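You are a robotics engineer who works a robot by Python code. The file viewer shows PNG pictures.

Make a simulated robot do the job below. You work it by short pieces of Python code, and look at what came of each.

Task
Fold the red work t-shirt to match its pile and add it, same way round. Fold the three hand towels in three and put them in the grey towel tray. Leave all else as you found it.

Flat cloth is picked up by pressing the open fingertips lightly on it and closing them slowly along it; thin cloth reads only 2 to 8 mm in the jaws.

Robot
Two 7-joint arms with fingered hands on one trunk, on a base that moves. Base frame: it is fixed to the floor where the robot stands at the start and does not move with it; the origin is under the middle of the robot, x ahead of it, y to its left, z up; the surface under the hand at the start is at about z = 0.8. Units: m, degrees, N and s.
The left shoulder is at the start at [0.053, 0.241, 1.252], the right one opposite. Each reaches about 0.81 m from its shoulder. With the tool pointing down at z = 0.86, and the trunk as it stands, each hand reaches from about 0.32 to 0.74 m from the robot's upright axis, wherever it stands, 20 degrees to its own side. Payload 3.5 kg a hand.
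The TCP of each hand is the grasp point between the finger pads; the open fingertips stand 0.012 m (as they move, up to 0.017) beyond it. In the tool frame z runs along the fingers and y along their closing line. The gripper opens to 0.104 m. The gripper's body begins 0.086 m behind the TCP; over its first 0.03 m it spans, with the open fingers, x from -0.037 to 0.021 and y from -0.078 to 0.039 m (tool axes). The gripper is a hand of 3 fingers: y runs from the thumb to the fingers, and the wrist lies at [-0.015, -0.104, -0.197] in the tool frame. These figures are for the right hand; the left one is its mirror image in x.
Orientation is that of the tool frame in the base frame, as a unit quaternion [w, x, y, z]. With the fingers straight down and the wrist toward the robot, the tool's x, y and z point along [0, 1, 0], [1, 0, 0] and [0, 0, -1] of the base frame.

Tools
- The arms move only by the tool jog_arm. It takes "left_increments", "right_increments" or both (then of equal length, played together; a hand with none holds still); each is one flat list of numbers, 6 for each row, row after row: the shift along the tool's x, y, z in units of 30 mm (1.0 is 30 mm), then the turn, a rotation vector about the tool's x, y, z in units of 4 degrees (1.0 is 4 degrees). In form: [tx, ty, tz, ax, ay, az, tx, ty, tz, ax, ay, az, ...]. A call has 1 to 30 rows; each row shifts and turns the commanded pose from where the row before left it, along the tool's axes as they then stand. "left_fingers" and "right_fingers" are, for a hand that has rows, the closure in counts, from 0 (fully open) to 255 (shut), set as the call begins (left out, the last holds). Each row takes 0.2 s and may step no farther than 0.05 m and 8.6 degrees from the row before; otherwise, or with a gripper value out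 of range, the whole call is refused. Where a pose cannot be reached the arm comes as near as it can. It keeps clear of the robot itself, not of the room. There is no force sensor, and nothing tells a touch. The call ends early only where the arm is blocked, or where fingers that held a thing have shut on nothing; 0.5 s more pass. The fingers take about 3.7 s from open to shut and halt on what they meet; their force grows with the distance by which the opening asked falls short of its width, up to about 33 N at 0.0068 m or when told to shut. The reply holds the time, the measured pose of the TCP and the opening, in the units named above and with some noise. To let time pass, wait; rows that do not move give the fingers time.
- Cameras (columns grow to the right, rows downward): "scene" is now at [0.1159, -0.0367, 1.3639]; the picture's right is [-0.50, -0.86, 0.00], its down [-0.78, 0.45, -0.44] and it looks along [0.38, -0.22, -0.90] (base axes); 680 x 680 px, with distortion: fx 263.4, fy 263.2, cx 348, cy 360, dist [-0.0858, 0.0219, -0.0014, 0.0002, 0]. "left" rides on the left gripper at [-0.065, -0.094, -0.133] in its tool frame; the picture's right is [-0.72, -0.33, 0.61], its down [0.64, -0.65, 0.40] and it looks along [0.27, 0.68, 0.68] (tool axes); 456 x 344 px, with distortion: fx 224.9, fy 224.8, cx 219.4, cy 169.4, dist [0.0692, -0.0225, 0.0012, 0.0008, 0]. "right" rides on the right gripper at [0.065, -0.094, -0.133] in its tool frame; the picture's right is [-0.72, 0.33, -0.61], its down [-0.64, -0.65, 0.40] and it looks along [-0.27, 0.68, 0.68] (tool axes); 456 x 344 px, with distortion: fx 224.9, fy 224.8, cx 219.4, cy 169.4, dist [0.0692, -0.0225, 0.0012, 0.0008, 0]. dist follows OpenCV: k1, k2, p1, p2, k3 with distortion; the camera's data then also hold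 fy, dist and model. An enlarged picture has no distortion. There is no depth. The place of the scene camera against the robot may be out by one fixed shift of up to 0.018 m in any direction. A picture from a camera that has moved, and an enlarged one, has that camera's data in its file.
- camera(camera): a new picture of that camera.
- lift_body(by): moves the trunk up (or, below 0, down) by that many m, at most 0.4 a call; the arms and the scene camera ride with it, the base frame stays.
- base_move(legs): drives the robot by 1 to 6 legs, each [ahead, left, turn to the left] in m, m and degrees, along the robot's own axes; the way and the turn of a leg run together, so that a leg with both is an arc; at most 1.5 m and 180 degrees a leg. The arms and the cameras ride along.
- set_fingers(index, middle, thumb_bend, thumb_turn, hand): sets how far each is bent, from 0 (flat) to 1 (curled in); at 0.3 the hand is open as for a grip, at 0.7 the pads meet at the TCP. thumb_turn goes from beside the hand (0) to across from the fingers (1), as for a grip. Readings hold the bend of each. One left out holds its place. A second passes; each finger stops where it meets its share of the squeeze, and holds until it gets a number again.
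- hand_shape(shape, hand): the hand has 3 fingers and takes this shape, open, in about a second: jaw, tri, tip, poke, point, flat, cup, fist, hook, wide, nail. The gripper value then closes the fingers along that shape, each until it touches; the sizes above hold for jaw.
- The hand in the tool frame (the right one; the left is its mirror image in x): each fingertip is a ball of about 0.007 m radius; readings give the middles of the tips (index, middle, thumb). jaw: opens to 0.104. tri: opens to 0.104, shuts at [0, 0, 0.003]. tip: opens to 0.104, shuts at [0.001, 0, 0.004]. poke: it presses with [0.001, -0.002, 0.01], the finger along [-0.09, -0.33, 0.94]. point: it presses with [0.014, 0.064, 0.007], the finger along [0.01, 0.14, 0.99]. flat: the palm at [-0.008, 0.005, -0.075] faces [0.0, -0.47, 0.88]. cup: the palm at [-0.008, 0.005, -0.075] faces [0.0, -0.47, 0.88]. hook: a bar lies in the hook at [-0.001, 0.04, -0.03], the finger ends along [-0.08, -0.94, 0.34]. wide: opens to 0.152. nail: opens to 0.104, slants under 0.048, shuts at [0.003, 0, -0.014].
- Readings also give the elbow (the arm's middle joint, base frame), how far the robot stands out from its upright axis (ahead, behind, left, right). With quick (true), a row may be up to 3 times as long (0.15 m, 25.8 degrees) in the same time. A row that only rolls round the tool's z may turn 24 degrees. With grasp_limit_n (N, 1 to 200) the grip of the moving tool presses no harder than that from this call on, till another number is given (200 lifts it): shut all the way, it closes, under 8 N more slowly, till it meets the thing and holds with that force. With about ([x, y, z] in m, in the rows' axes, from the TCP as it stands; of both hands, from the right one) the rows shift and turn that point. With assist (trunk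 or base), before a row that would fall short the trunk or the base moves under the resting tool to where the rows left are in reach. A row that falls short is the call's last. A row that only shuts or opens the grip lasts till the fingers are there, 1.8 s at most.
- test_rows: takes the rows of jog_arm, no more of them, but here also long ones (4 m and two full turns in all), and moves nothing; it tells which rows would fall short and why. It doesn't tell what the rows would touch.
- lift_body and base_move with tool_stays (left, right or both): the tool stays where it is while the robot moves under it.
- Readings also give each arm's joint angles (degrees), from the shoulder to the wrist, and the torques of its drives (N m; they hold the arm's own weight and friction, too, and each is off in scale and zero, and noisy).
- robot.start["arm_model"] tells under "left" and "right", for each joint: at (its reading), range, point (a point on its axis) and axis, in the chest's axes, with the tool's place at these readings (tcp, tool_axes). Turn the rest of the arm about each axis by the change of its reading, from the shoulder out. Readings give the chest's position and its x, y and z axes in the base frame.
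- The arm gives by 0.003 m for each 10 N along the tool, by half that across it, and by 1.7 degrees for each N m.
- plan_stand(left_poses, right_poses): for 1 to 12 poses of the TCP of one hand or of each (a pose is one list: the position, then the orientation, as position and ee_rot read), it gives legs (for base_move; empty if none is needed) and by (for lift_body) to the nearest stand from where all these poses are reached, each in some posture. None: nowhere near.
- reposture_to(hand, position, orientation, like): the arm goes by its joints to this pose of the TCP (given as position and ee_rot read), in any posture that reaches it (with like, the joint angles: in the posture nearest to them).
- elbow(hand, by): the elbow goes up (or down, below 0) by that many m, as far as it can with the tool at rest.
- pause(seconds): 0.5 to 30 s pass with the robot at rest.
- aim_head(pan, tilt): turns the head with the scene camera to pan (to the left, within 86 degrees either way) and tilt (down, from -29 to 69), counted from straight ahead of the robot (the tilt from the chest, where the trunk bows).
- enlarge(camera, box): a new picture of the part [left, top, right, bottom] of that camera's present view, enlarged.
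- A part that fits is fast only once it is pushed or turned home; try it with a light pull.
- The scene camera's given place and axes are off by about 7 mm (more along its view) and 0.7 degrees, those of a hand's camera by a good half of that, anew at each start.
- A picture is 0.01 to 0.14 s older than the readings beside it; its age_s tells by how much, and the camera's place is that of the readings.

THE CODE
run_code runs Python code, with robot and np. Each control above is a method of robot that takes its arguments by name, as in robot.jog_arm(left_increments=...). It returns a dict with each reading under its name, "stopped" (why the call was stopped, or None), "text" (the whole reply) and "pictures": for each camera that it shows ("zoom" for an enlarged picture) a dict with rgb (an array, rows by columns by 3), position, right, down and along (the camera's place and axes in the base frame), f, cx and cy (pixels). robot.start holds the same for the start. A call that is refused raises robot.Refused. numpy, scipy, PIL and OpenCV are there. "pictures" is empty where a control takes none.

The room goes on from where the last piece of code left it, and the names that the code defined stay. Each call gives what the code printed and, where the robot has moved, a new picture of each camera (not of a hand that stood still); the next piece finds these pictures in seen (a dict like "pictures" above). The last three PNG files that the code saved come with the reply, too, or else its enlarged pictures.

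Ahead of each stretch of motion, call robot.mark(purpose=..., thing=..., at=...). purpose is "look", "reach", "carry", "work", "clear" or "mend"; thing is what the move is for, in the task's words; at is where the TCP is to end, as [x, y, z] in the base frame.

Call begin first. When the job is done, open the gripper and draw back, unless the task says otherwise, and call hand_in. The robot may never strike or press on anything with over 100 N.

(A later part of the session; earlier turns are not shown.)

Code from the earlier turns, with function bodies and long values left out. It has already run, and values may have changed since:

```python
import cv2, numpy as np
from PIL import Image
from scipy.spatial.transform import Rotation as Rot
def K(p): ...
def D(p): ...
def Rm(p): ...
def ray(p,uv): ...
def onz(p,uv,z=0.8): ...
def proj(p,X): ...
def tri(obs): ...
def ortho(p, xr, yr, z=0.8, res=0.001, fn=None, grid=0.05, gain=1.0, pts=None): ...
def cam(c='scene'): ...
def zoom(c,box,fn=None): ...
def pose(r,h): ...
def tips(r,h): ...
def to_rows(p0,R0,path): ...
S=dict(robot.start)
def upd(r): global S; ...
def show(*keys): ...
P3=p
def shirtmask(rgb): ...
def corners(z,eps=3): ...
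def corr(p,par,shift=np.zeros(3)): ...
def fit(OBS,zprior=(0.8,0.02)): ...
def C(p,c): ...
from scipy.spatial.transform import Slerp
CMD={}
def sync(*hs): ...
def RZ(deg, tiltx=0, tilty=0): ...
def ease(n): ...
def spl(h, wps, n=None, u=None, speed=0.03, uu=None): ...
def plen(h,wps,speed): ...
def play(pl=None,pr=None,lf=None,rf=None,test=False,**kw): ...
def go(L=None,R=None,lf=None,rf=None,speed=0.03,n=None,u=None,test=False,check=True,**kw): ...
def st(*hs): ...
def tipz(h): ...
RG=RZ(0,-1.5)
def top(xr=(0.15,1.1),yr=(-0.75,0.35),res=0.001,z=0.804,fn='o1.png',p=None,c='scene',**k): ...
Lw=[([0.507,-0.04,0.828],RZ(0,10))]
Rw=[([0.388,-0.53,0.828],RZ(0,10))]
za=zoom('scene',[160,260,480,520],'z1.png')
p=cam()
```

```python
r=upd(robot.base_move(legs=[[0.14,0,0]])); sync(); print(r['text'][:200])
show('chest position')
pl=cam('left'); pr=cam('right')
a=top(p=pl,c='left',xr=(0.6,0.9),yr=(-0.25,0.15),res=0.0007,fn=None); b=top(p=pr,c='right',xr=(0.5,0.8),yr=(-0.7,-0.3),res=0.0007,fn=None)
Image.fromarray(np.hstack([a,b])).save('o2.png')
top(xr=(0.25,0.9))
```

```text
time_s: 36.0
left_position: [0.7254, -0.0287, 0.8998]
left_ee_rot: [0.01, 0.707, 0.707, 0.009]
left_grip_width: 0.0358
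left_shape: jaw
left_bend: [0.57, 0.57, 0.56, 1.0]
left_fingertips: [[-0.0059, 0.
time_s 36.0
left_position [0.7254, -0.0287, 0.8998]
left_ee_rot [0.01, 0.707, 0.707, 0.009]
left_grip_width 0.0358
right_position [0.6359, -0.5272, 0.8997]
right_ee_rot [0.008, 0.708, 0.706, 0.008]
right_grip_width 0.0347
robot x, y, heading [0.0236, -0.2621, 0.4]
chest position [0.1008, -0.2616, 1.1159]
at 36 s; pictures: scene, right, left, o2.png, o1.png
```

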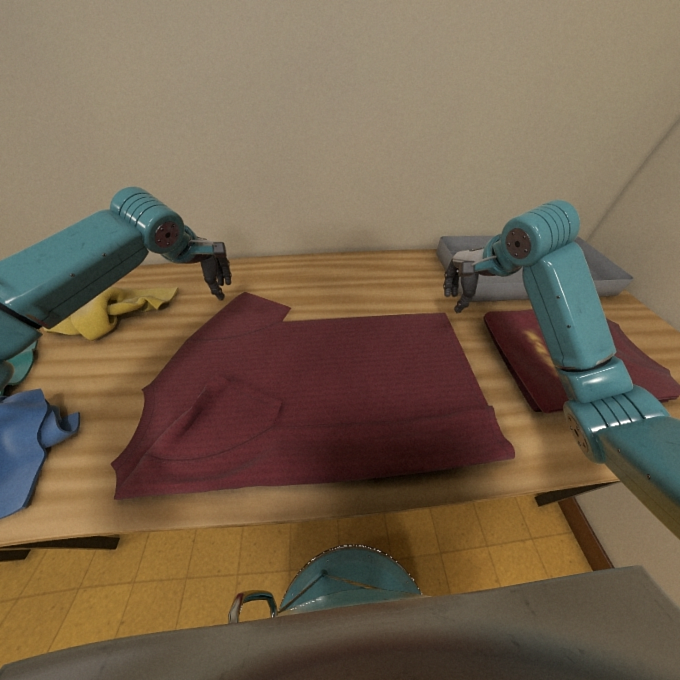

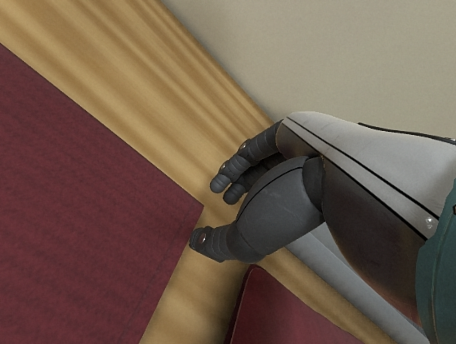

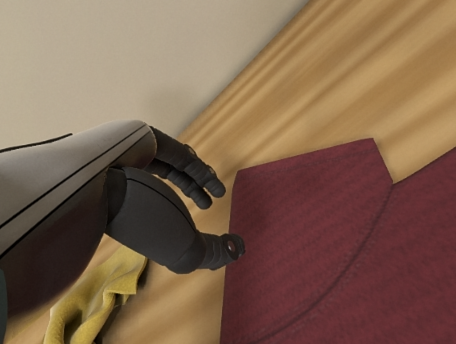

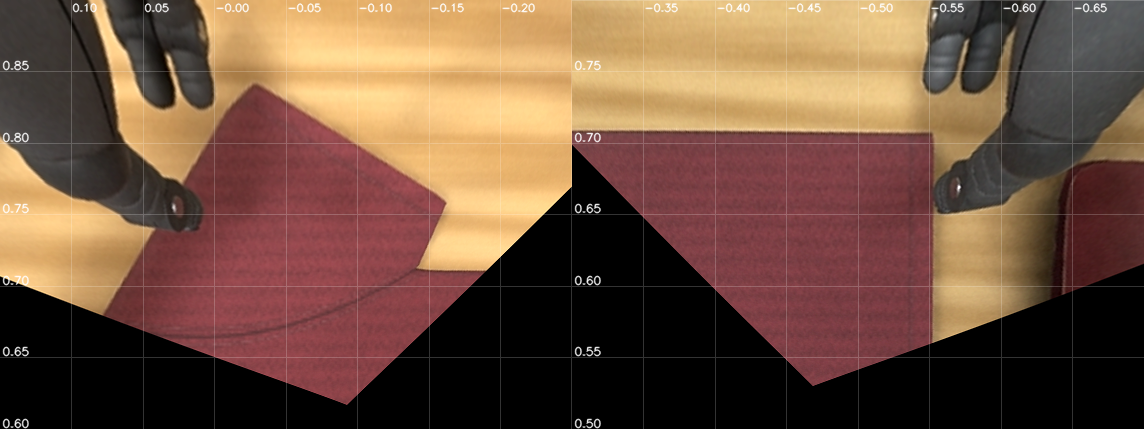

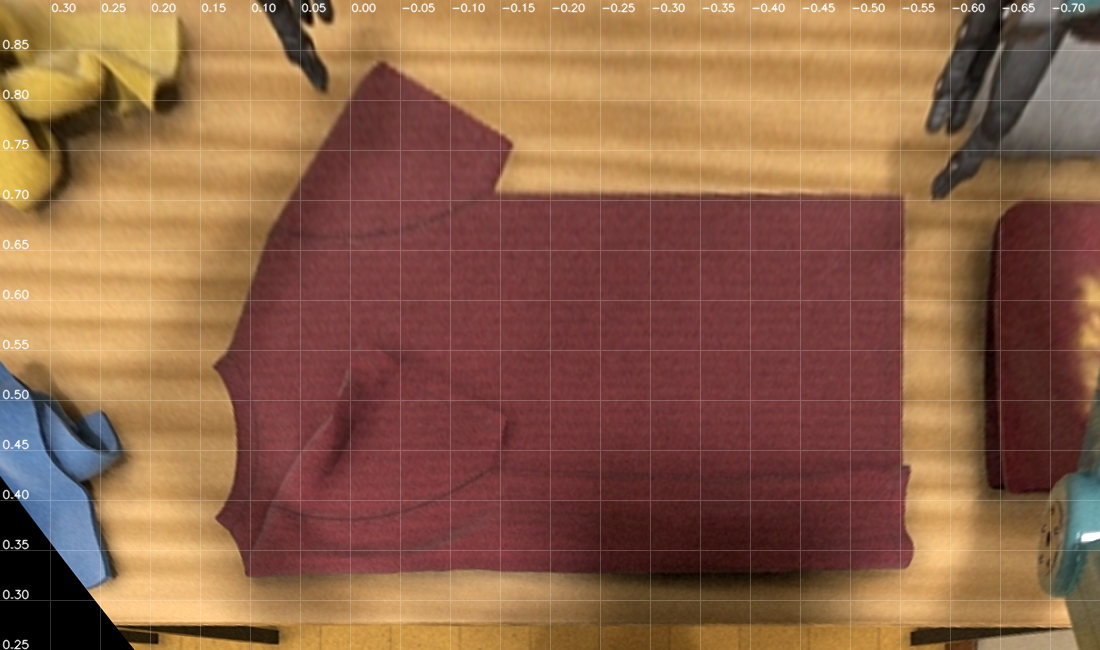

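```python
robot.mark(purpose='reach',thing='red work t-shirt, far sleeve and far hem corner',at=[0.787,-0.038,0.812])
r=go(L=[([0.78,-0.037,0.85],RG),([0.787,-0.038,0.8122],RG)],R=[([0.664,-0.528,0.85],RG),([0.668,-0.528,0.8122],RG)],n=8,lf=148,rf=148,u=[0,0.62,1])
st(); print(tipz('left'),tipz('right'))
```

```text
TEST: every row is in reach
["left joints allow a turn about the tool's z of: [10.0, -30.0]", "right joints allow a turn about the tool's z of: [110.0, -90.0]"]
left pos [ 0.7868 -0.0379  0.8137] err mm [-0.2  0.1  1.5] rot err [-0.  -0.1  0.2] w 0.0432 bend [0.53, 0.53, 0.54, 1.0]
   tips [[0.8163, -0.0444, 0.8102], [0.8159, -0.0278, 0.8104], [0.7567, -0.038, 0.8093]]
   q [85.8, 16.8, -71.1, 37.6, 54.4, -49.9, 24.7] tau [10.87, -0.94, 3.11, 1.46, 0.19, 0.25, 0.06]
right pos [ 0.668  -0.5282  0.814 ] err mm [ 0.  -0.2  1.8] rot err [ 0.  -0.   0.2] w 0.043 bend [0.53, 0.53, 0.54, 1.0]
   tips [[0.6965, -0.5218, 0.8108], [0.6975, -0.5394, 0.8102], [0.6385, -0.528, 0.8105]]
   q [49.5, 25.7, -21.5, 89.7, 23.5, -79.6, 19.8] tau [8.79, 1.91, 2.62, 3.08, -0.01, 0.2, -0.07]
[0.8032 0.8034 0.8023] [0.8038 0.8032 0.8035]
at 38 s; pictures: scene, right, left
```

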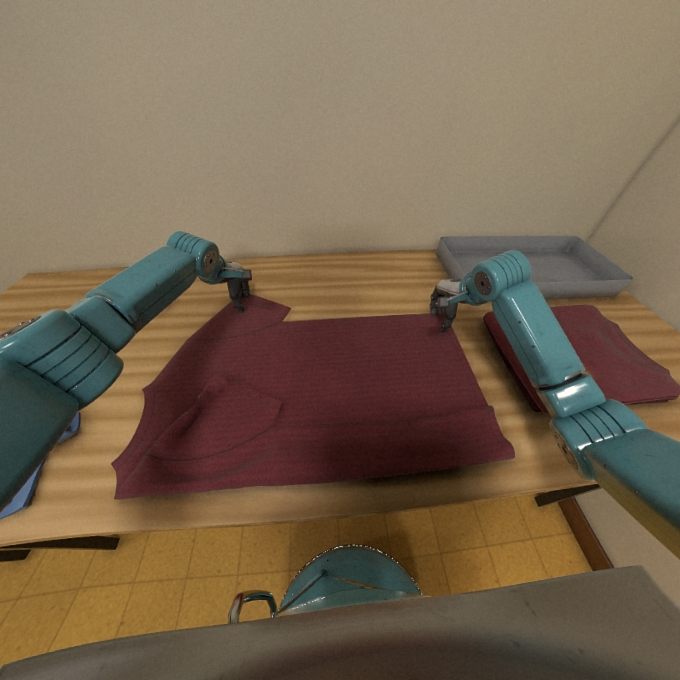

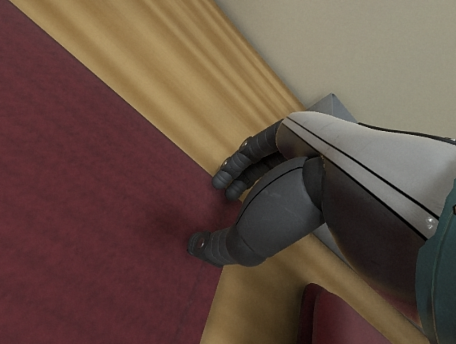

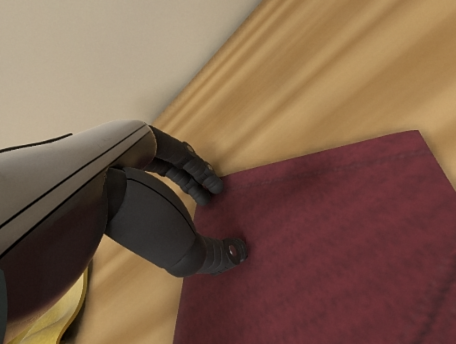

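```python
def lin(h,d,n,hold=0,R=None):
    p0,R0=CMD[h]; d=np.array(d,float)
    sl=Slerp([0,1],Rot.concatenate([R0,R if R is not None else R0]))
    return [(p0+d*min(1,(i+1)/n),sl(min(1,(i+1)/n))) for i in range(n+hold)]
robot.mark(purpose='work',thing='red work t-shirt, pinch far side',at=[0.768,-0.038,0.812])
r=play(lin('left',[-0.019,0,-0.0004],8,1),lin('right',[-0.019,0,-0.0004],8,1),lf=255,rf=255)
st()
robot.mark(purpose='work',thing='red work t-shirt, fold far side over',at=[0.72,-0.038,0.89])
r=go(L=[([0.76,-0.038,0.845],RG),([0.715,-0.038,0.895],RZ(0,-8))],R=[([0.645,-0.528,0.83],RG),([0.625,-0.529,0.853],RZ(0,-8))],n=7,u=[0,0.35,1])
st()
za=zoom('scene',[90,230,540,530],'z1.png')
top(p=za,xr=(0.25,0.9))
```

```text
["left joints allow a turn about the tool's z of: [30.0, -50.0]", "right joints allow a turn about the tool's z of: [120.0, -100.0]"]
left pos [ 0.7681 -0.038   0.8141] err mm [0.1 0.  2.3] rot err [-0.2  0.1  0. ] w 0.0 bend [0.7, 0.71, 0.68, 1.0]
   tips [[0.7728, -0.0445, 0.8105], [0.7705, -0.0271, 0.8088], [0.7553, -0.0377, 0.811]]
   q [83.9, 22.9, -71.9, 50.7, 50.8, -53.2, 32.3] tau [9.19, 0.17, 3.3, 1.75, 0.11, 0.06, 0.13]
right pos [ 0.6491 -0.5282  0.8149] err mm [ 0.1 -0.2  3.1] rot err [-0.1 -0.   0.2] w 0.0 bend [0.67, 0.7, 0.7, 1.0]
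   tips [[0.6553, -0.5224, 0.81], [0.6542, -0.5397, 0.8112], [0.6373, -0.5288, 0.8109]]
   q [46.3, 27.2, -20.7, 95.4, 23.6, -81.5, 21.4] tau [6.76, 3.2, 2.38, 2.93, 0.07, -0.13, -0.04]
TEST: every row is in reach
["left joints allow a turn about the tool's z of: [80.0, -90.0]", "right joints allow a turn about the tool's z of: [180.0, -180.0]"]
left pos [ 0.7144 -0.0382  0.8953] err mm [-0.6 -0.2  0.3] rot err [ 0.2  0.2 -0.1] w 0.0 bend [0.7, 0.72, 0.69, 1.0]
   tips [[0.7179, -0.0437, 0.8917], [0.714, -0.0267, 0.8915], [0.7044, -0.0377, 0.8908]]
   q [86.3, 38.8, -72.0, 85.3, 44.4, -65.0, 49.3] tau [10.43, -0.33, 5.77, 1.33, -0.16, 0.33, 0.05]
right pos [ 0.625  -0.5288  0.8528] err mm [ 0.   0.2 -0.2] rot err [ 0.2 -0.2  0.2] w 0.0 bend [0.69, 0.72, 0.72, 1.0]
   tips [[0.6308, -0.5225, 0.8485], [0.6266, -0.5385, 0.8499], [0.6191, -0.5285, 0.8489]]
   q [41.6, 30.5, -17.7, 109.1, 22.6, -84.0, 24.7] tau [8.41, 3.2, 4.24, 3.72, -0.16, 0.55, -0.01]
at 42 s; pictures: scene, right, left, z1.png, o1.png
```

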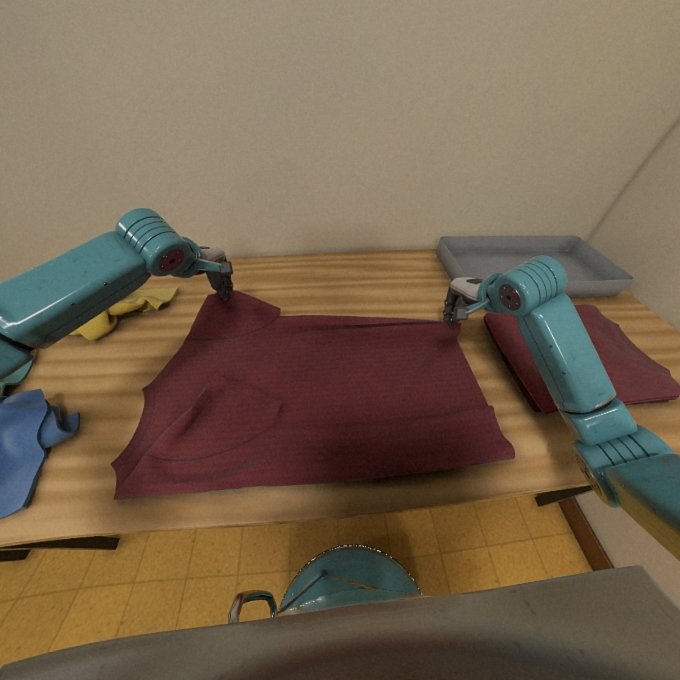

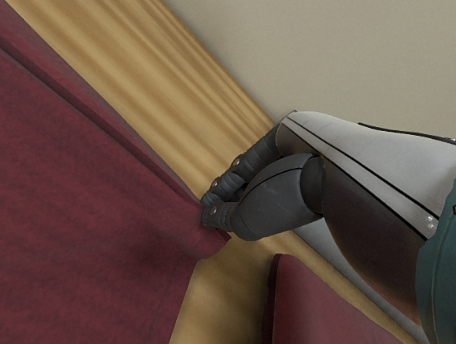

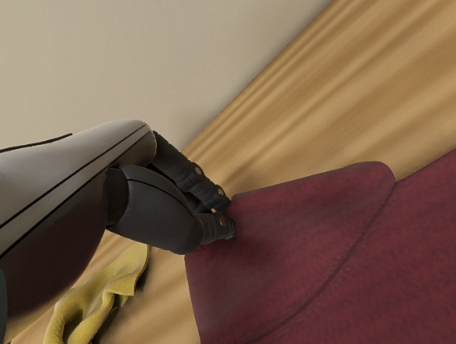

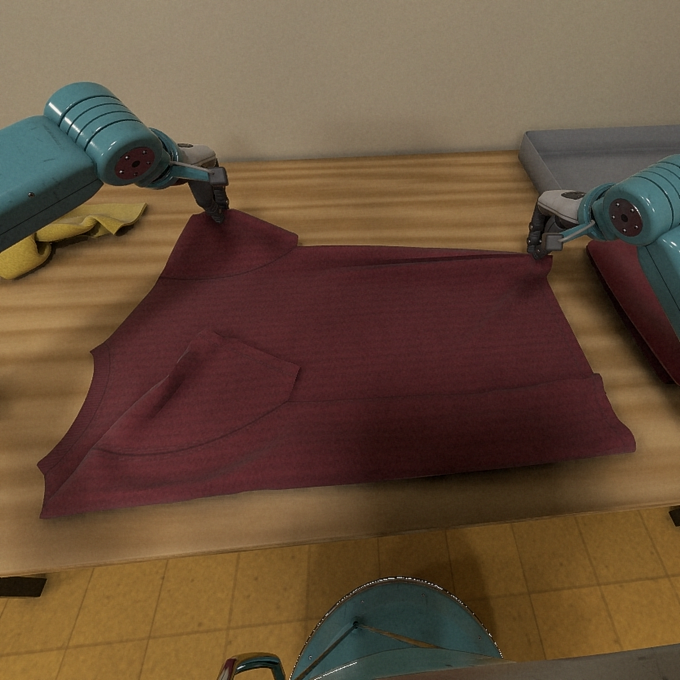

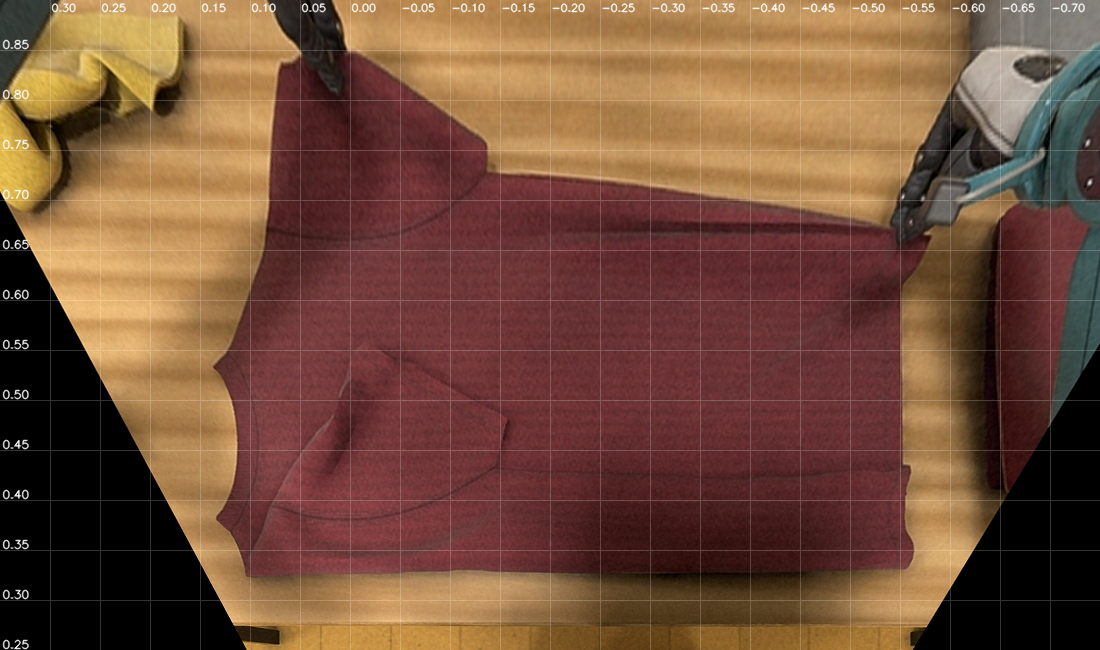

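```python
robot.mark(purpose='work',thing='red work t-shirt, fold far side over',at=[0.445,-0.038,0.84])
Lw=[([0.63,-0.038,0.945],RZ(0,-14)),([0.53,-0.038,0.925],RZ(0,-18)),([0.447,-0.038,0.842],RZ(0,-12))]
Rw=[([0.602,-0.53,0.862],RZ(0,-14)),([0.577,-0.53,0.856],RZ(0,-18)),([0.553,-0.53,0.831],RZ(0,-12))]
r=go(L=Lw,R=Rw,n=16,u=[0,0.3,0.6,1])
st()
za=zoom('scene',[90,230,540,530],'z1.png')
top(p=za,xr=(0.25,0.9))
```

```text
TEST: left hand would fall short: row 11, 12, 13, 14 (row 11: joint 4 at its end (1 is at the shoulder); short by 0.015 m and 1.0 degrees; the last pose is in reach with the trunk moved by 0.05 m; with assist the robot looks for a place from which the rows are in reach)
Traceback (most recent call last):
  File "code27", line 4, in <module>
    r=go(L=Lw,R=Rw,n=16,u=[0,0.3,0.6,1])
  File "code12", line 58, in go
    if check and not play(pl,pr,test=True): raise RuntimeError('out of reach')
                                            ^^^^^^^^^^^^^^^^^^^^^^^^^^^^^^^^^^
RuntimeError: out of reach
at 43 s; pictures: scene
```

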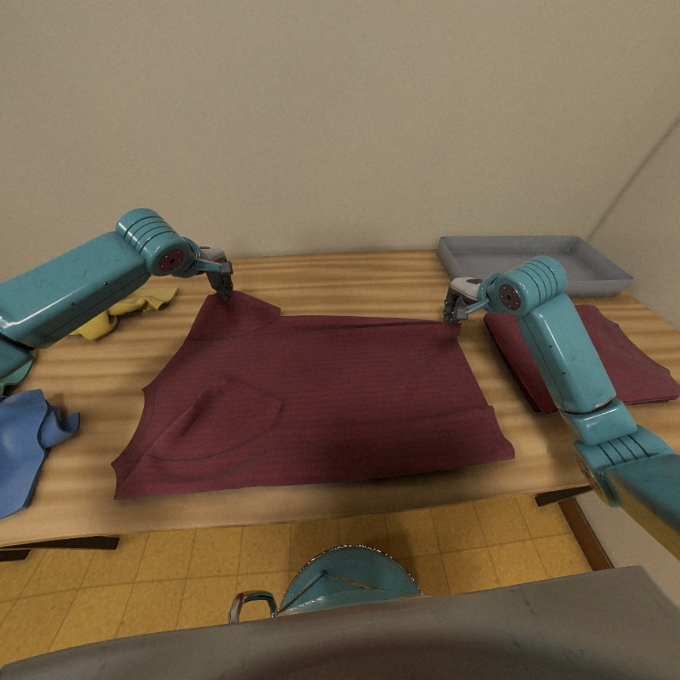

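```python
Lw=[([0.63,-0.038,0.945],RZ(0,-8)),([0.53,-0.038,0.925],RZ(0,-4)),([0.447,-0.038,0.842],RZ(0,0))]
Rw=[([0.602,-0.53,0.862],RZ(0,-12)),([0.577,-0.53,0.856],RZ(0,-14)),([0.553,-0.53,0.831],RZ(0,-10))]
go(L=Lw+[([0.39,-0.038,0.835],RZ(0,8))],n=20,test=True)
r=go(L=Lw,R=Rw,n=16,u=[0,0.3,0.6,1])
st()
za=zoom('scene',[90,230,540,530],'z1.png')
top(p=za,xr=(0.25,0.9))
```

```text
TEST: left hand would fall short: row 16, 17, 18, 19, 20 (row 16: joint 4 at its end (1 is at the shoulder); short by 0.005 m and 0.0 degrees; the last pose is in reach with the trunk moved by 0.05 m; with assist the robot looks for a place from which the rows are in reach)
TEST: every row is in reach
["left joints allow a turn about the tool's z of: [250.0, -80.0]", "right joints allow a turn about the tool's z of: [100.0, -220.0]"]
left pos [ 0.4481 -0.0375  0.8413] err mm [ 1.1  0.5 -0.7] rot err [-0.   0.   0.2] w 0.0 bend [0.7, 0.71, 0.69, 1.0]
   tips [[0.4511, -0.043, 0.8373], [0.4472, -0.026, 0.8376], [0.4376, -0.037, 0.8382]]
   q [72.1, 65.5, -76.9, 143.9, 35.1, -82.9, 78.3] tau [5.66, 2.63, 4.4, 1.97, -0.24, 0.09, 0.08]
right pos [ 0.553  -0.53    0.8309] err mm [ 0.   0.  -0.1] rot err [-0.3  0.2  0. ] w 0.0 bend [0.69, 0.72, 0.72, 1.0]
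   tips [[0.5589, -0.5237, 0.8269], [0.5547, -0.5397, 0.828], [0.5473, -0.5297, 0.8267]]
   q [24.6, 35.3, -12.7, 126.0, 19.9, -81.8, 29.6] tau [5.62, 4.25, 4.12, 3.77, -0.23, 0.52, 0.02]
at 47 s; pictures: scene, right, left, z1.png, o1.png
```

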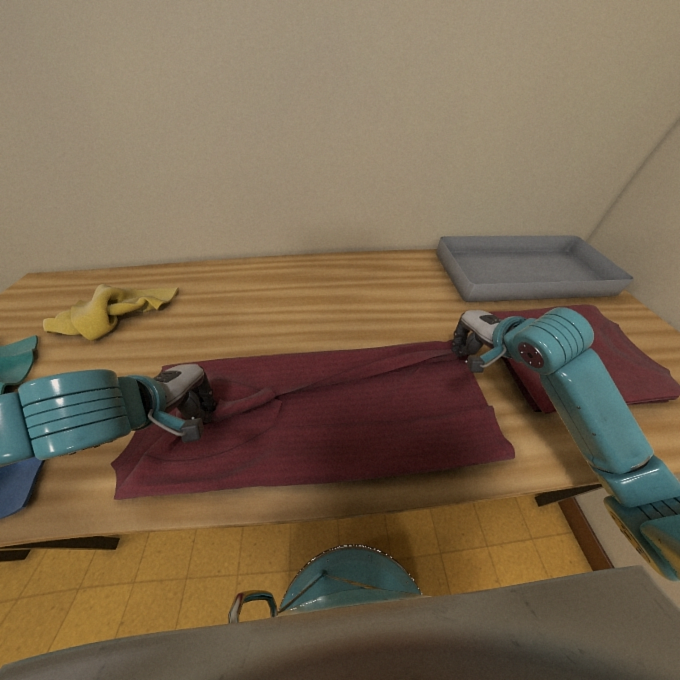

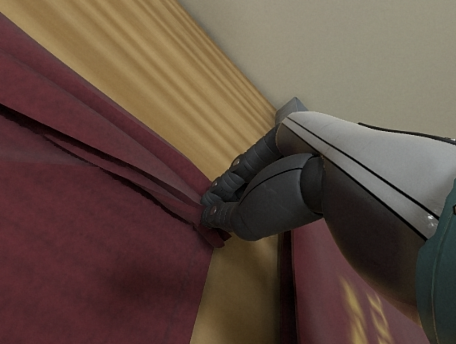

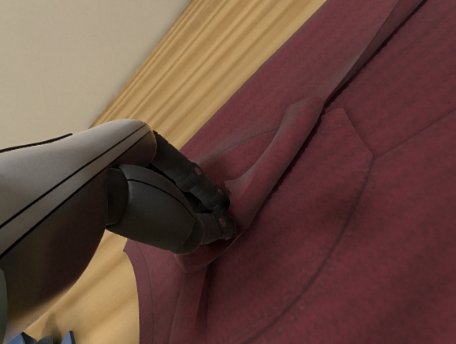

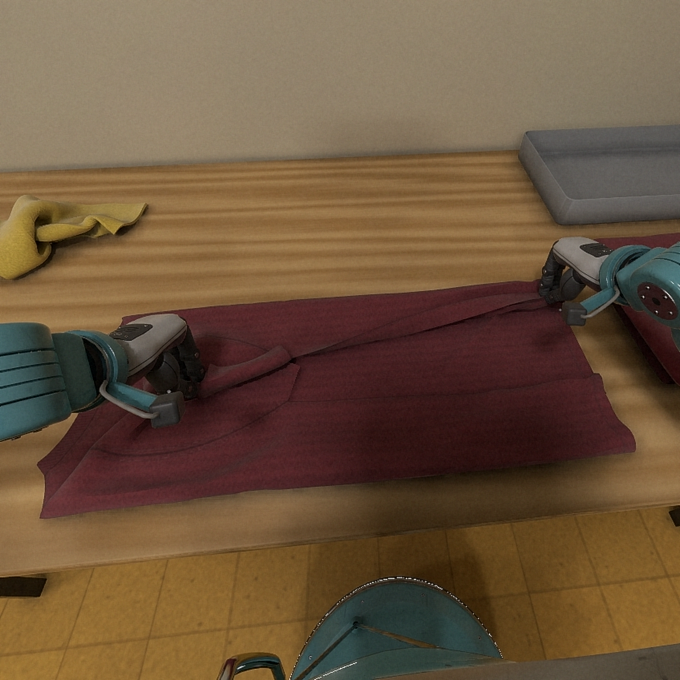

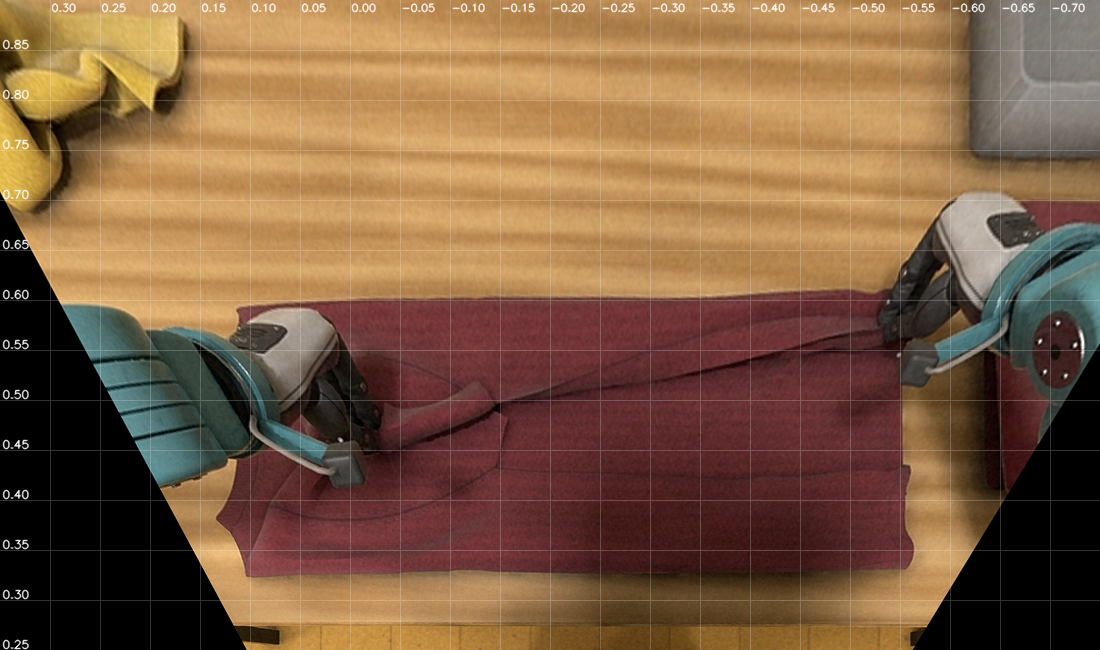

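```python
robot.mark(purpose='clear',thing='red work t-shirt, let go of far flap and brush it flat',at=[0.38,-0.038,0.84])
r=upd(robot.lift_body(by=0.14,tool_stays='both')); st(); sync()
r=go(L=[([0.441,-0.038,0.834],RZ(0,-4)),([0.424,-0.038,0.833],RZ(0,-6))],R=[([0.547,-0.53,0.829],RZ(0,-8)),([0.532,-0.53,0.829],RZ(0,-8))],n=6,lf=170,rf=170)
r=go(L=[([0.375,-0.038,0.835],RZ(0,-2)),([0.355,-0.036,0.855],RZ(0,3)),([0.35,-0.03,0.89],RZ(0,10))],R=[([0.48,-0.53,0.829],RZ(0,-3)),([0.455,-0.53,0.85],RG),([0.445,-0.52,0.90],RG)],n=9)
za=zoom('scene',[130,270,510,560],'z1.png')
top(p=za,xr=(0.25,0.75))
```

```text
left pos [ 0.4471 -0.0378  0.8414] err mm [ 0.1  0.2 -0.6] rot err [0.2 0.  0.2] w 0.0 bend [0.7, 0.71, 0.69, 1.0]
   tips [[0.4501, -0.0433, 0.8374], [0.4462, -0.0263, 0.8377], [0.4366, -0.0373, 0.8383]]
   q [55.8, 56.1, -89.3, 119.6, 15.7, -64.3, 82.4] tau [6.61, 2.82, 4.46, 2.95, -0.26, 0.02, 0.11]
right pos [ 0.5529 -0.5298  0.8298] err mm [-0.1  0.2 -1.2] rot err [-0.2  0.2  0. ] w 0.0 bend [0.69, 0.72, 0.72, 1.0]
   tips [[0.5588, -0.5235, 0.8258], [0.5546, -0.5395, 0.8269], [0.5472, -0.5295, 0.8256]]
   q [15.2, 28.9, -20.4, 99.0, 10.7, -54.2, 27.9] tau [5.63, 3.4, 3.66, 4.96, -0.16, 0.49, 0.04]
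TEST: every row is in reach
["left joints allow a turn about the tool's z of: [70.0, -100.0]", "right joints allow a turn about the tool's z of: [190.0, -190.0]"]
TEST: every row is in reach
["left joints allow a turn about the tool's z of: [250.0, -90.0]", "right joints allow a turn about the tool's z of: [80.0, -230.0]"]
at 53 s; pictures: scene, right, left, z1.png, o1.png
```

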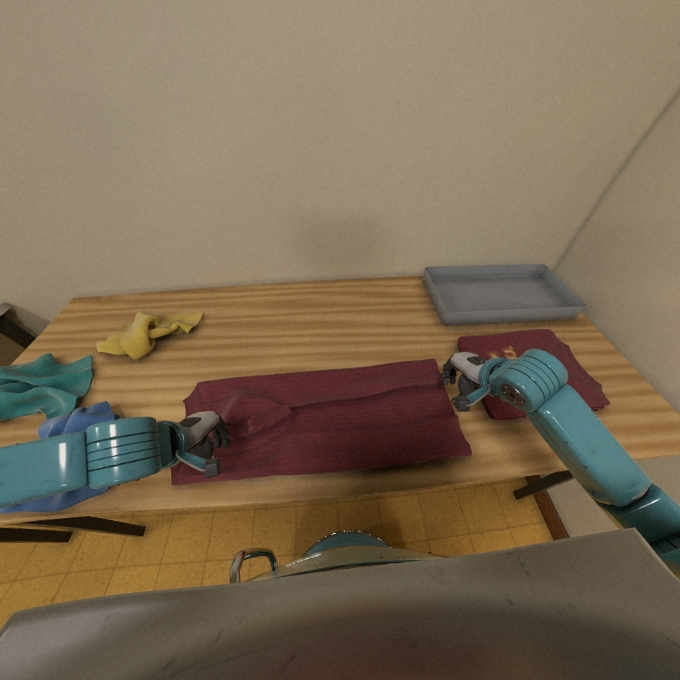

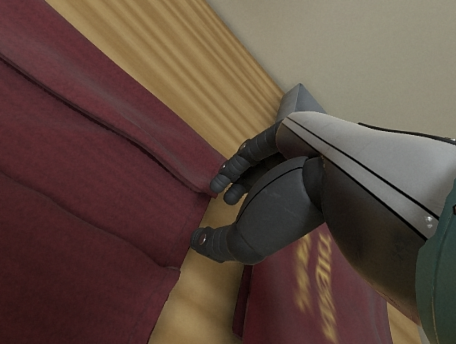

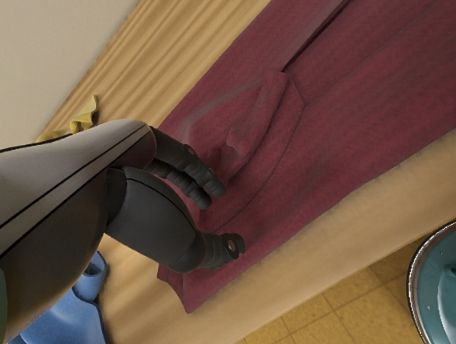

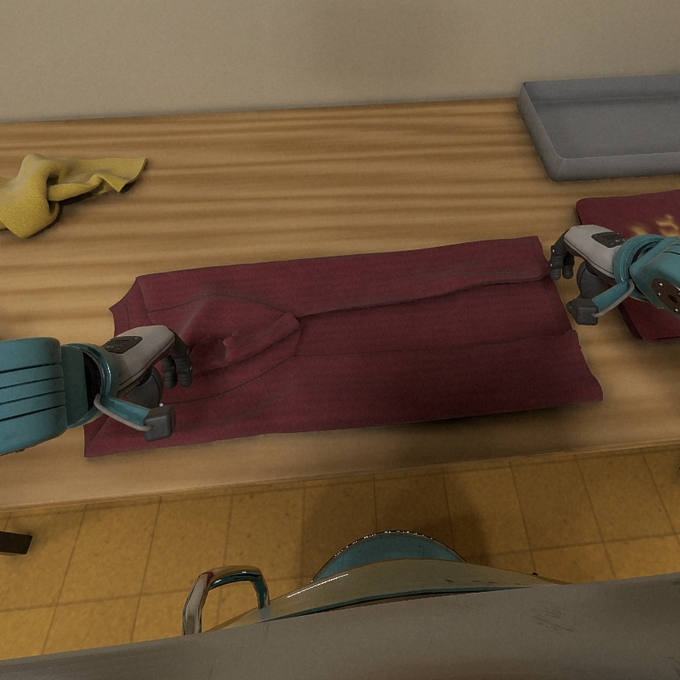

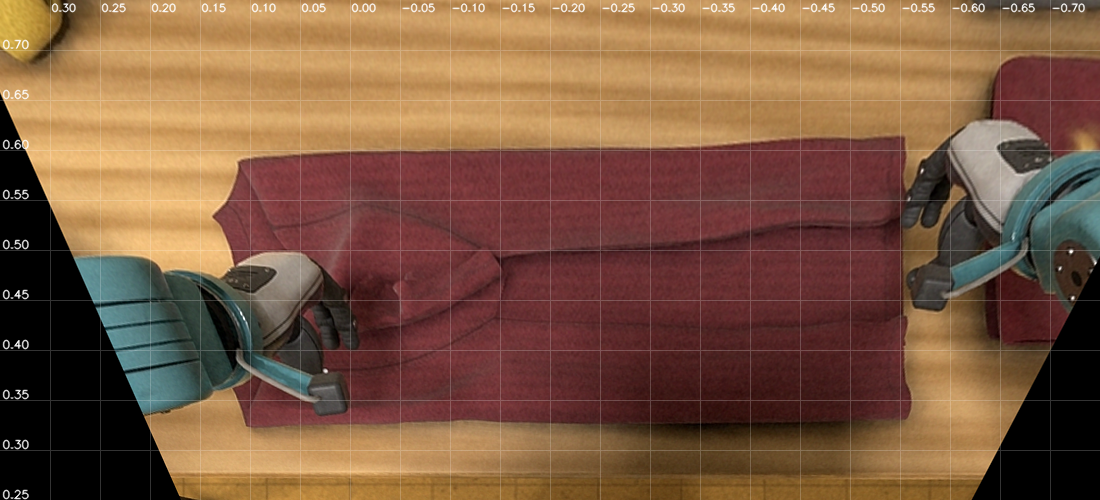

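```python
z1=zoom('left',[160,50,350,230],'z1.png'); z2=zoom('scene',[170,370,310,490],'z2.png')
top(p=cam('left'),c='left',xr=(0.28,0.65),yr=(-0.3,0.2),res=0.0005,z=0.81)
```

```text
at 53 s; pictures: z1.png, z2.png, o1.png
```

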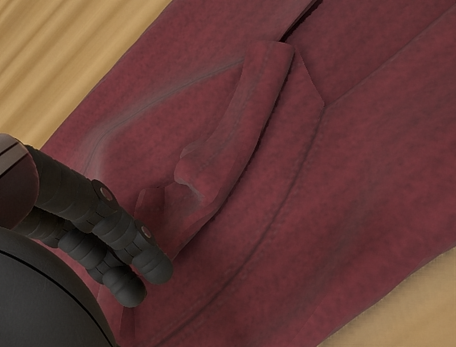

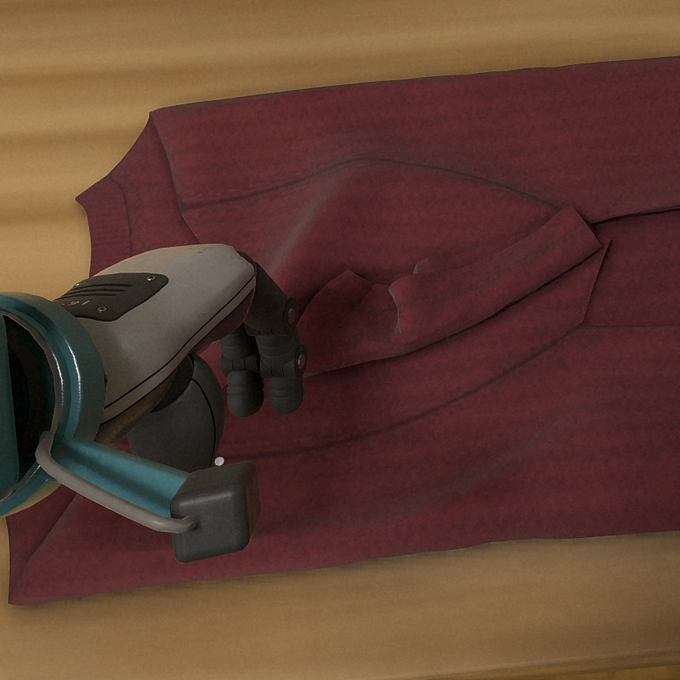

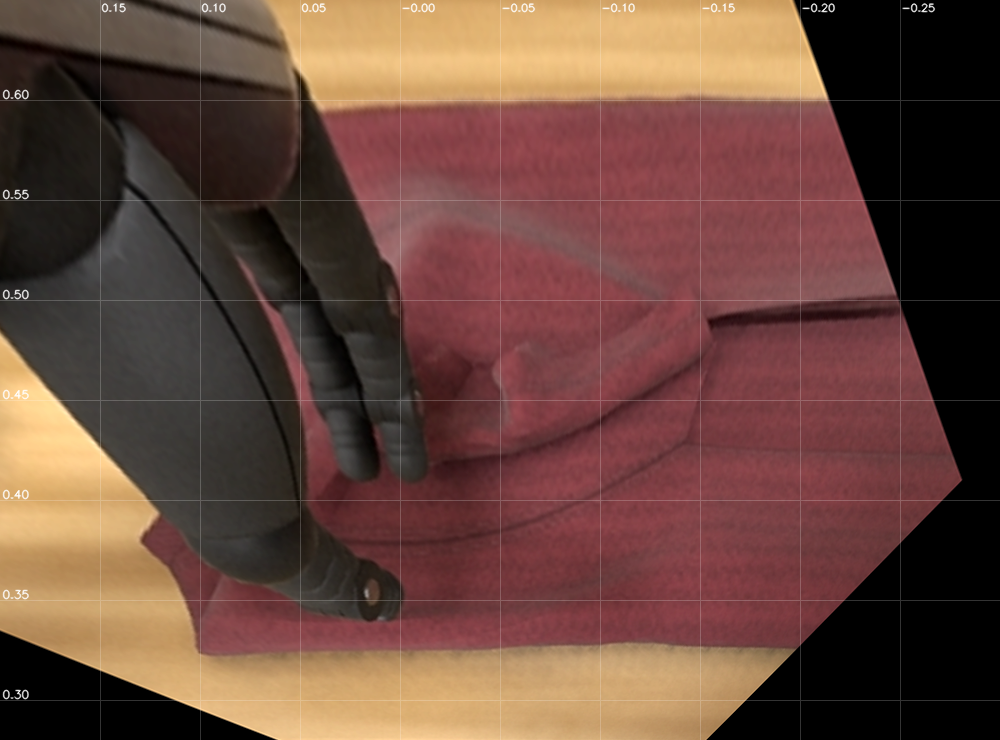

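```python
p=C(P3,'scene')
print('wall foot',onz(p,[(504,428),(530,490),(553,538)],0.0)); print('leg foot',onz(p,[(505,467),(152,500)],0.0))
print('table corner',onz(p,[(662,401),(547,275),(93,277)],0.80))
def tst(Ls=None,Rs=None,shift=(0,0,0),lab=''):
    # poses in the world, for a robot moved by shift
    sh=np.array(shift,float); args={}
    if Ls is not None: args['left_increments']=to_rows(*CMD['left'],[(np.array(a)-sh,b) for a,b in Ls])
    if Rs is not None: args['right_increments']=to_rows(*CMD['right'],[(np.array(a)-sh,b) for a,b in Rs])
    r=robot.test_rows(**args); t=' | '.join(l for l in r['text'].split('\n') if 'fingertips at' not in l)
    print(lab,t.replace('; with assist the robot looks for a place from which the rows are in reach','')); return 'fall short' not in t
by=S['robot x, y, heading'][1]
for yl,yr_ in [(-90,90),(-70,70),(-55,55)]:
  for yrel in (0.25,0.18,0.1,0.0,-0.08,-0.15):
    tst([([0.565,by+max(yrel,0.1),0.92],RZ(yl)),([0.565,by+yrel,0.9],RZ(yl)),([0.565,by+yrel,0.815],RZ(yl))],[([0.36,by-0.15,0.92],RZ(yr_)),([0.36,by+yrel,0.9],RZ(yr_)),([0.36,by+yrel,0.815],RZ(yr_))],lab=f'{yl} {yrel}')
```

```text
wall foot [[ 0.5494 -1.2162  0.    ]
 [ 0.2105 -1.2031  0.    ]
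 [-0.0015 -1.2087  0.    ]]
leg foot [[ 0.3373 -1.1233  0.    ]
 [ 0.3393  0.6783  0.    ]]
table corner [[ 0.272  -1.1499  0.8   ]
 [ 0.8682 -1.1682  0.8   ]
 [ 1.0346  0.712   0.8   ]]
-90 0.25 every row is in reach
-90 0.18 every row is in reach
-90 0.1 every row is in reach
-90 0.0 every row is in reach
-90 -0.08 left hand would fall short: row 3 (row 3: the arm is stretched; short by 0.041 m and 0.0 degrees; the last pose is in reach with the trunk moved by -0.1 m)
-90 -0.15 left hand would fall short: row 2, 3 (row 2: joint 2 at its end (1 is at the shoulder); short by 0.036 m and 0.0 degrees; the last pose is in reach with the trunk moved by -0.2 m)
-70 0.25 every row is in reach
-70 0.18 every row is in reach
-70 0.1 every row is in reach
-70 0.0 every row is in reach
-70 -0.08 every row is in reach
-70 -0.15 left hand would fall short: row 3 (row 3: joint 2 at its end (1 is at the shoulder); short by 0.042 m and 0.0 degrees; the last pose is in reach with the trunk moved by -0.15 m)
-55 0.25 every row is in reach
-55 0.18 every row is in reach
-55 0.1 every row is in reach
-55 0.0 every row is in reach
-55 -0.08 every row is in reach
-55 -0.15 every row is in reach
at 53 s; pictures: scene
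```

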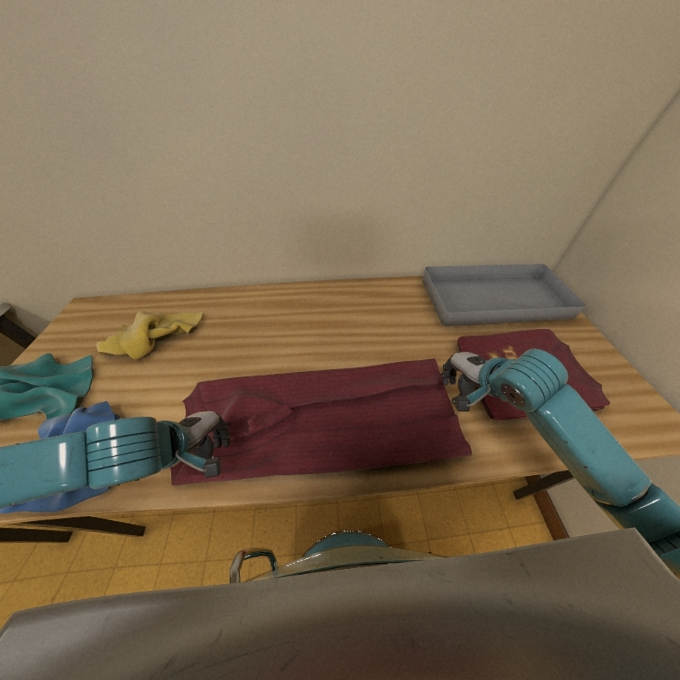

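```python
for yl,yr_ in [(-90,90),(-75,75),(-75,90)]:
  for yrel in (0.35,):
    tst([([0.565,by+max(yrel,0.1),0.92],RZ(yl)),([0.565,by+yrel,0.9],RZ(yl)),([0.565,by+yrel,0.815],RZ(yl))],[([0.36,by-0.15,0.92],RZ(yr_)),([0.36,by+yrel,0.9],RZ(yr_)),([0.36,by+yrel,0.815],RZ(yr_))],lab=f'{yl} {yrel}')
print(S['left_joint angles'],S['right_joint angles'],S['left_elbow'],S['right_elbow'])
```

```text
-90 0.35 left hand would fall short: row 3 (row 3: the arm is stretched; short by 0.031 m and 0.0 degrees; the last pose is in reach with the trunk moved by -0.1 m) | right hand would fall short: row 2, 3 (row 2: joint 2 at its end (1 is at the shoulder); short by 0.066 m and 0.0 degrees; no clear posture reaches the last pose from here; it does with the base -0.071 m ahead and 0.071 to the left and the trunk moved by -0.15)
-75 0.35 right hand would fall short: row 2, 3 (row 2: joint 2 at its end (1 is at the shoulder); short by 0.061 m and 0.0 degrees; no clear posture reaches the last pose from here; it does with the base 0.0 m ahead and 0.1 to the left)
-75 0.35 right hand would fall short: row 2, 3 (row 2: joint 2 at its end (1 is at the shoulder); short by 0.066 m and 0.0 degrees; no clear posture reaches the last pose from here; it does with the base -0.071 m ahead and 0.071 to the left and the trunk moved by -0.15)
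[55.7, 66.1, -86.8, 139.9, 27.2, -76.0, 81.5] [6.1, 36.4, -15.5, 128.6, 16.9, -81.0, 33.0] [0.192, 0.243, 1.161] [0.11, -0.675, 1.007]
at 53 s; pictures: scene
```

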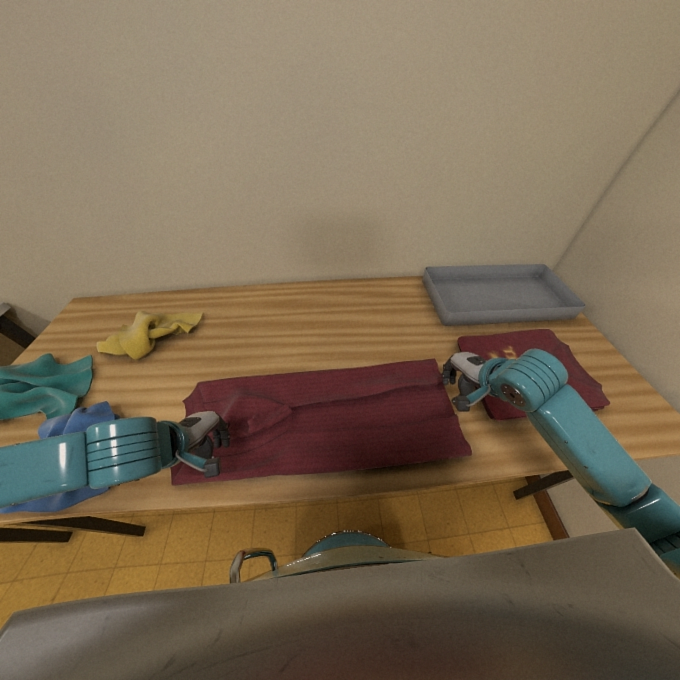

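```python
robot.mark(purpose='reach',thing='red work t-shirt, shoulder corners',at=[0.565,0.09,0.86])
r=upd(robot.base_move(legs=[[0,0.18,0]])); sync()
def RG_(yaw,tx=0,ty=0): return RZ(yaw,-1.5+tx,ty)
Lw=[([0.47,0.14,0.91],RZ(-45,3)),([0.562,0.09,0.865],RG_(-90))]
Rw=[([0.41,-0.13,0.92],RZ(45)),([0.358,0.082,0.865],RG_(90))]
r=go(L=Lw,R=Rw,lf=130,rf=130,n=18)
st()
pl=cam('left'); pr=cam('right')
a=top(p=pl,c='left',xr=(0.28,0.68),yr=(-0.15,0.2),res=0.0007,fn=None,z=0.806); b=top(p=pr,c='right',xr=(0.28,0.68),yr=(-0.15,0.2),res=0.0007,fn=None,z=0.806)
Image.fromarray(np.hstack([a,b])).save('o2.png')
```

```text
TEST: every row is in reach
["left joints allow a turn about the tool's z of: [20.0, -40.0]", "right joints allow a turn about the tool's z of: [50.0, -60.0]"]
left pos [0.5621 0.09   0.8655] err mm [ 0.1 -0.   0.5] rot err [ 0.   0.  -0.1] w 0.0495 bend [0.51, 0.5, 0.53, 1.0]
   tips [[0.5561, 0.0578, 0.8621], [0.573, 0.0569, 0.8628], [0.5624, 0.123, 0.8611]]
   q [69.3, 30.9, -79.4, 56.3, 112.3, -62.7, -79.0] tau [10.0, 1.0, 4.37, 1.96, 0.61, 0.12, 0.15]
right pos [0.3572 0.0823 0.8653] err mm [-0.8  0.3  0.3] rot err [ 0.1 -0.1 -0.2] w 0.0491 bend [0.51, 0.51, 0.53, 1.0]
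   tips [[0.3515, 0.1146, 0.8619], [0.3677, 0.1142, 0.8626], [0.3571, 0.05, 0.861]]
   q [42.3, -2.4, -67.0, 87.0, 46.6, -66.6, -20.5] tau [6.77, -4.1, 4.19, 4.58, 0.26, 0.49, -0.03]
at 59 s; pictures: scene, right, left, o2.png
```

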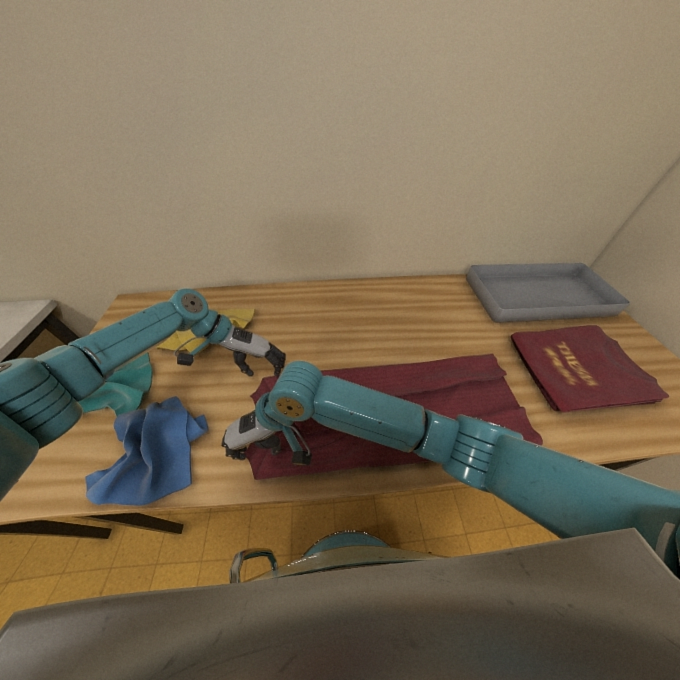

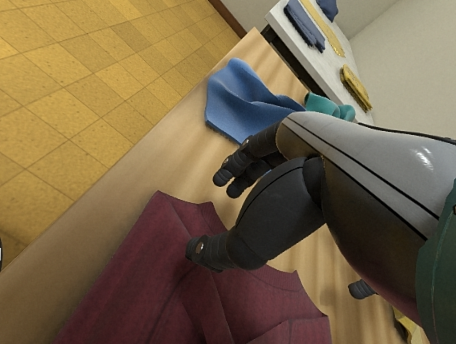

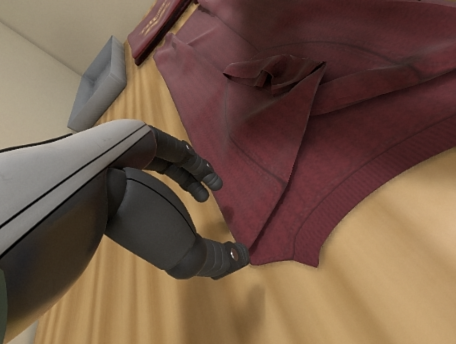

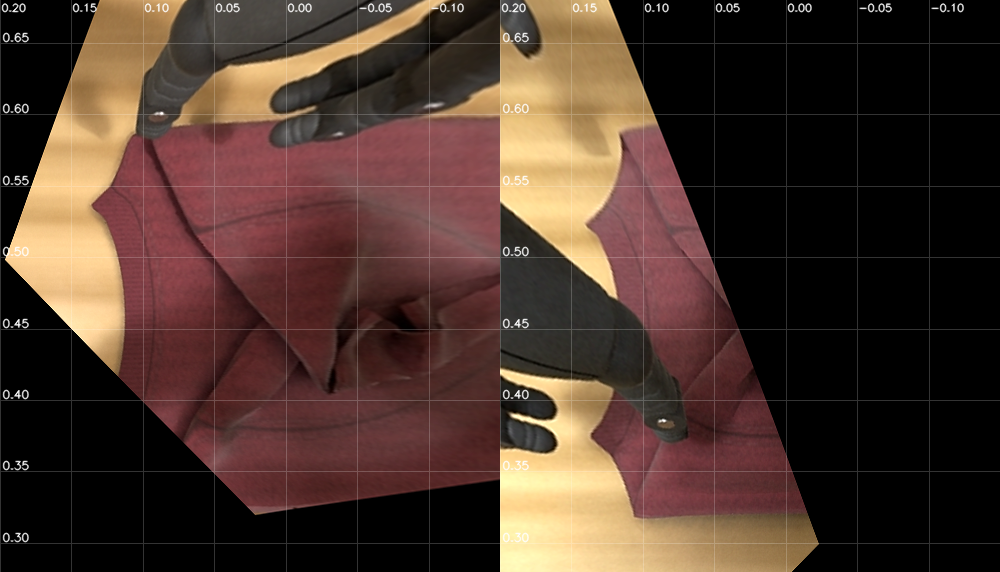

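```python
robot.mark(purpose='reach',thing='red work t-shirt, shoulder corners',at=[0.563,0.073,0.8135])
r=go(L=[([0.563,0.073,0.8135],RG_(-90,-1.5))],R=[([0.351,0.075,0.8135],RG_(90,2.0))],n=5)
st(); print(tipz('left'),tipz('right'))
```

```text
TEST: every row is in reach
["left joints allow a turn about the tool's z of: [10.0, -30.0]", "right joints allow a turn about the tool's z of: [50.0, -60.0]"]
left pos [0.5624 0.0731 0.8146] err mm [-0.6  0.1  1.1] rot err [ 0.3 -0.2 -0.2] w 0.0493 bend [0.51, 0.5, 0.53, 1.0]
   tips [[0.5564, 0.0408, 0.812], [0.5733, 0.04, 0.8125], [0.5627, 0.106, 0.8095]]
   q [64.5, 23.1, -77.5, 43.2, 113.4, -61.5, -87.8] tau [9.14, -0.86, 3.55, 1.8, 0.51, 0.01, 0.04]
right pos [0.3504 0.0759 0.815 ] err mm [-0.6  0.9  1.5] rot err [-0.3  0.1 -0.1] w 0.0493 bend [0.51, 0.51, 0.52, 1.0]
   tips [[0.3447, 0.1081, 0.8107], [0.3609, 0.1077, 0.8114], [0.3503, 0.0435, 0.8116]]
   q [41.5, -1.4, -72.5, 81.0, 47.0, -59.3, -21.8] tau [6.58, -4.54, 3.18, 3.98, 0.09, 0.29, 0.04]
[0.805  0.8055 0.8025] [0.8037 0.8044 0.8046]
at 61 s; pictures: scene, right, left
```

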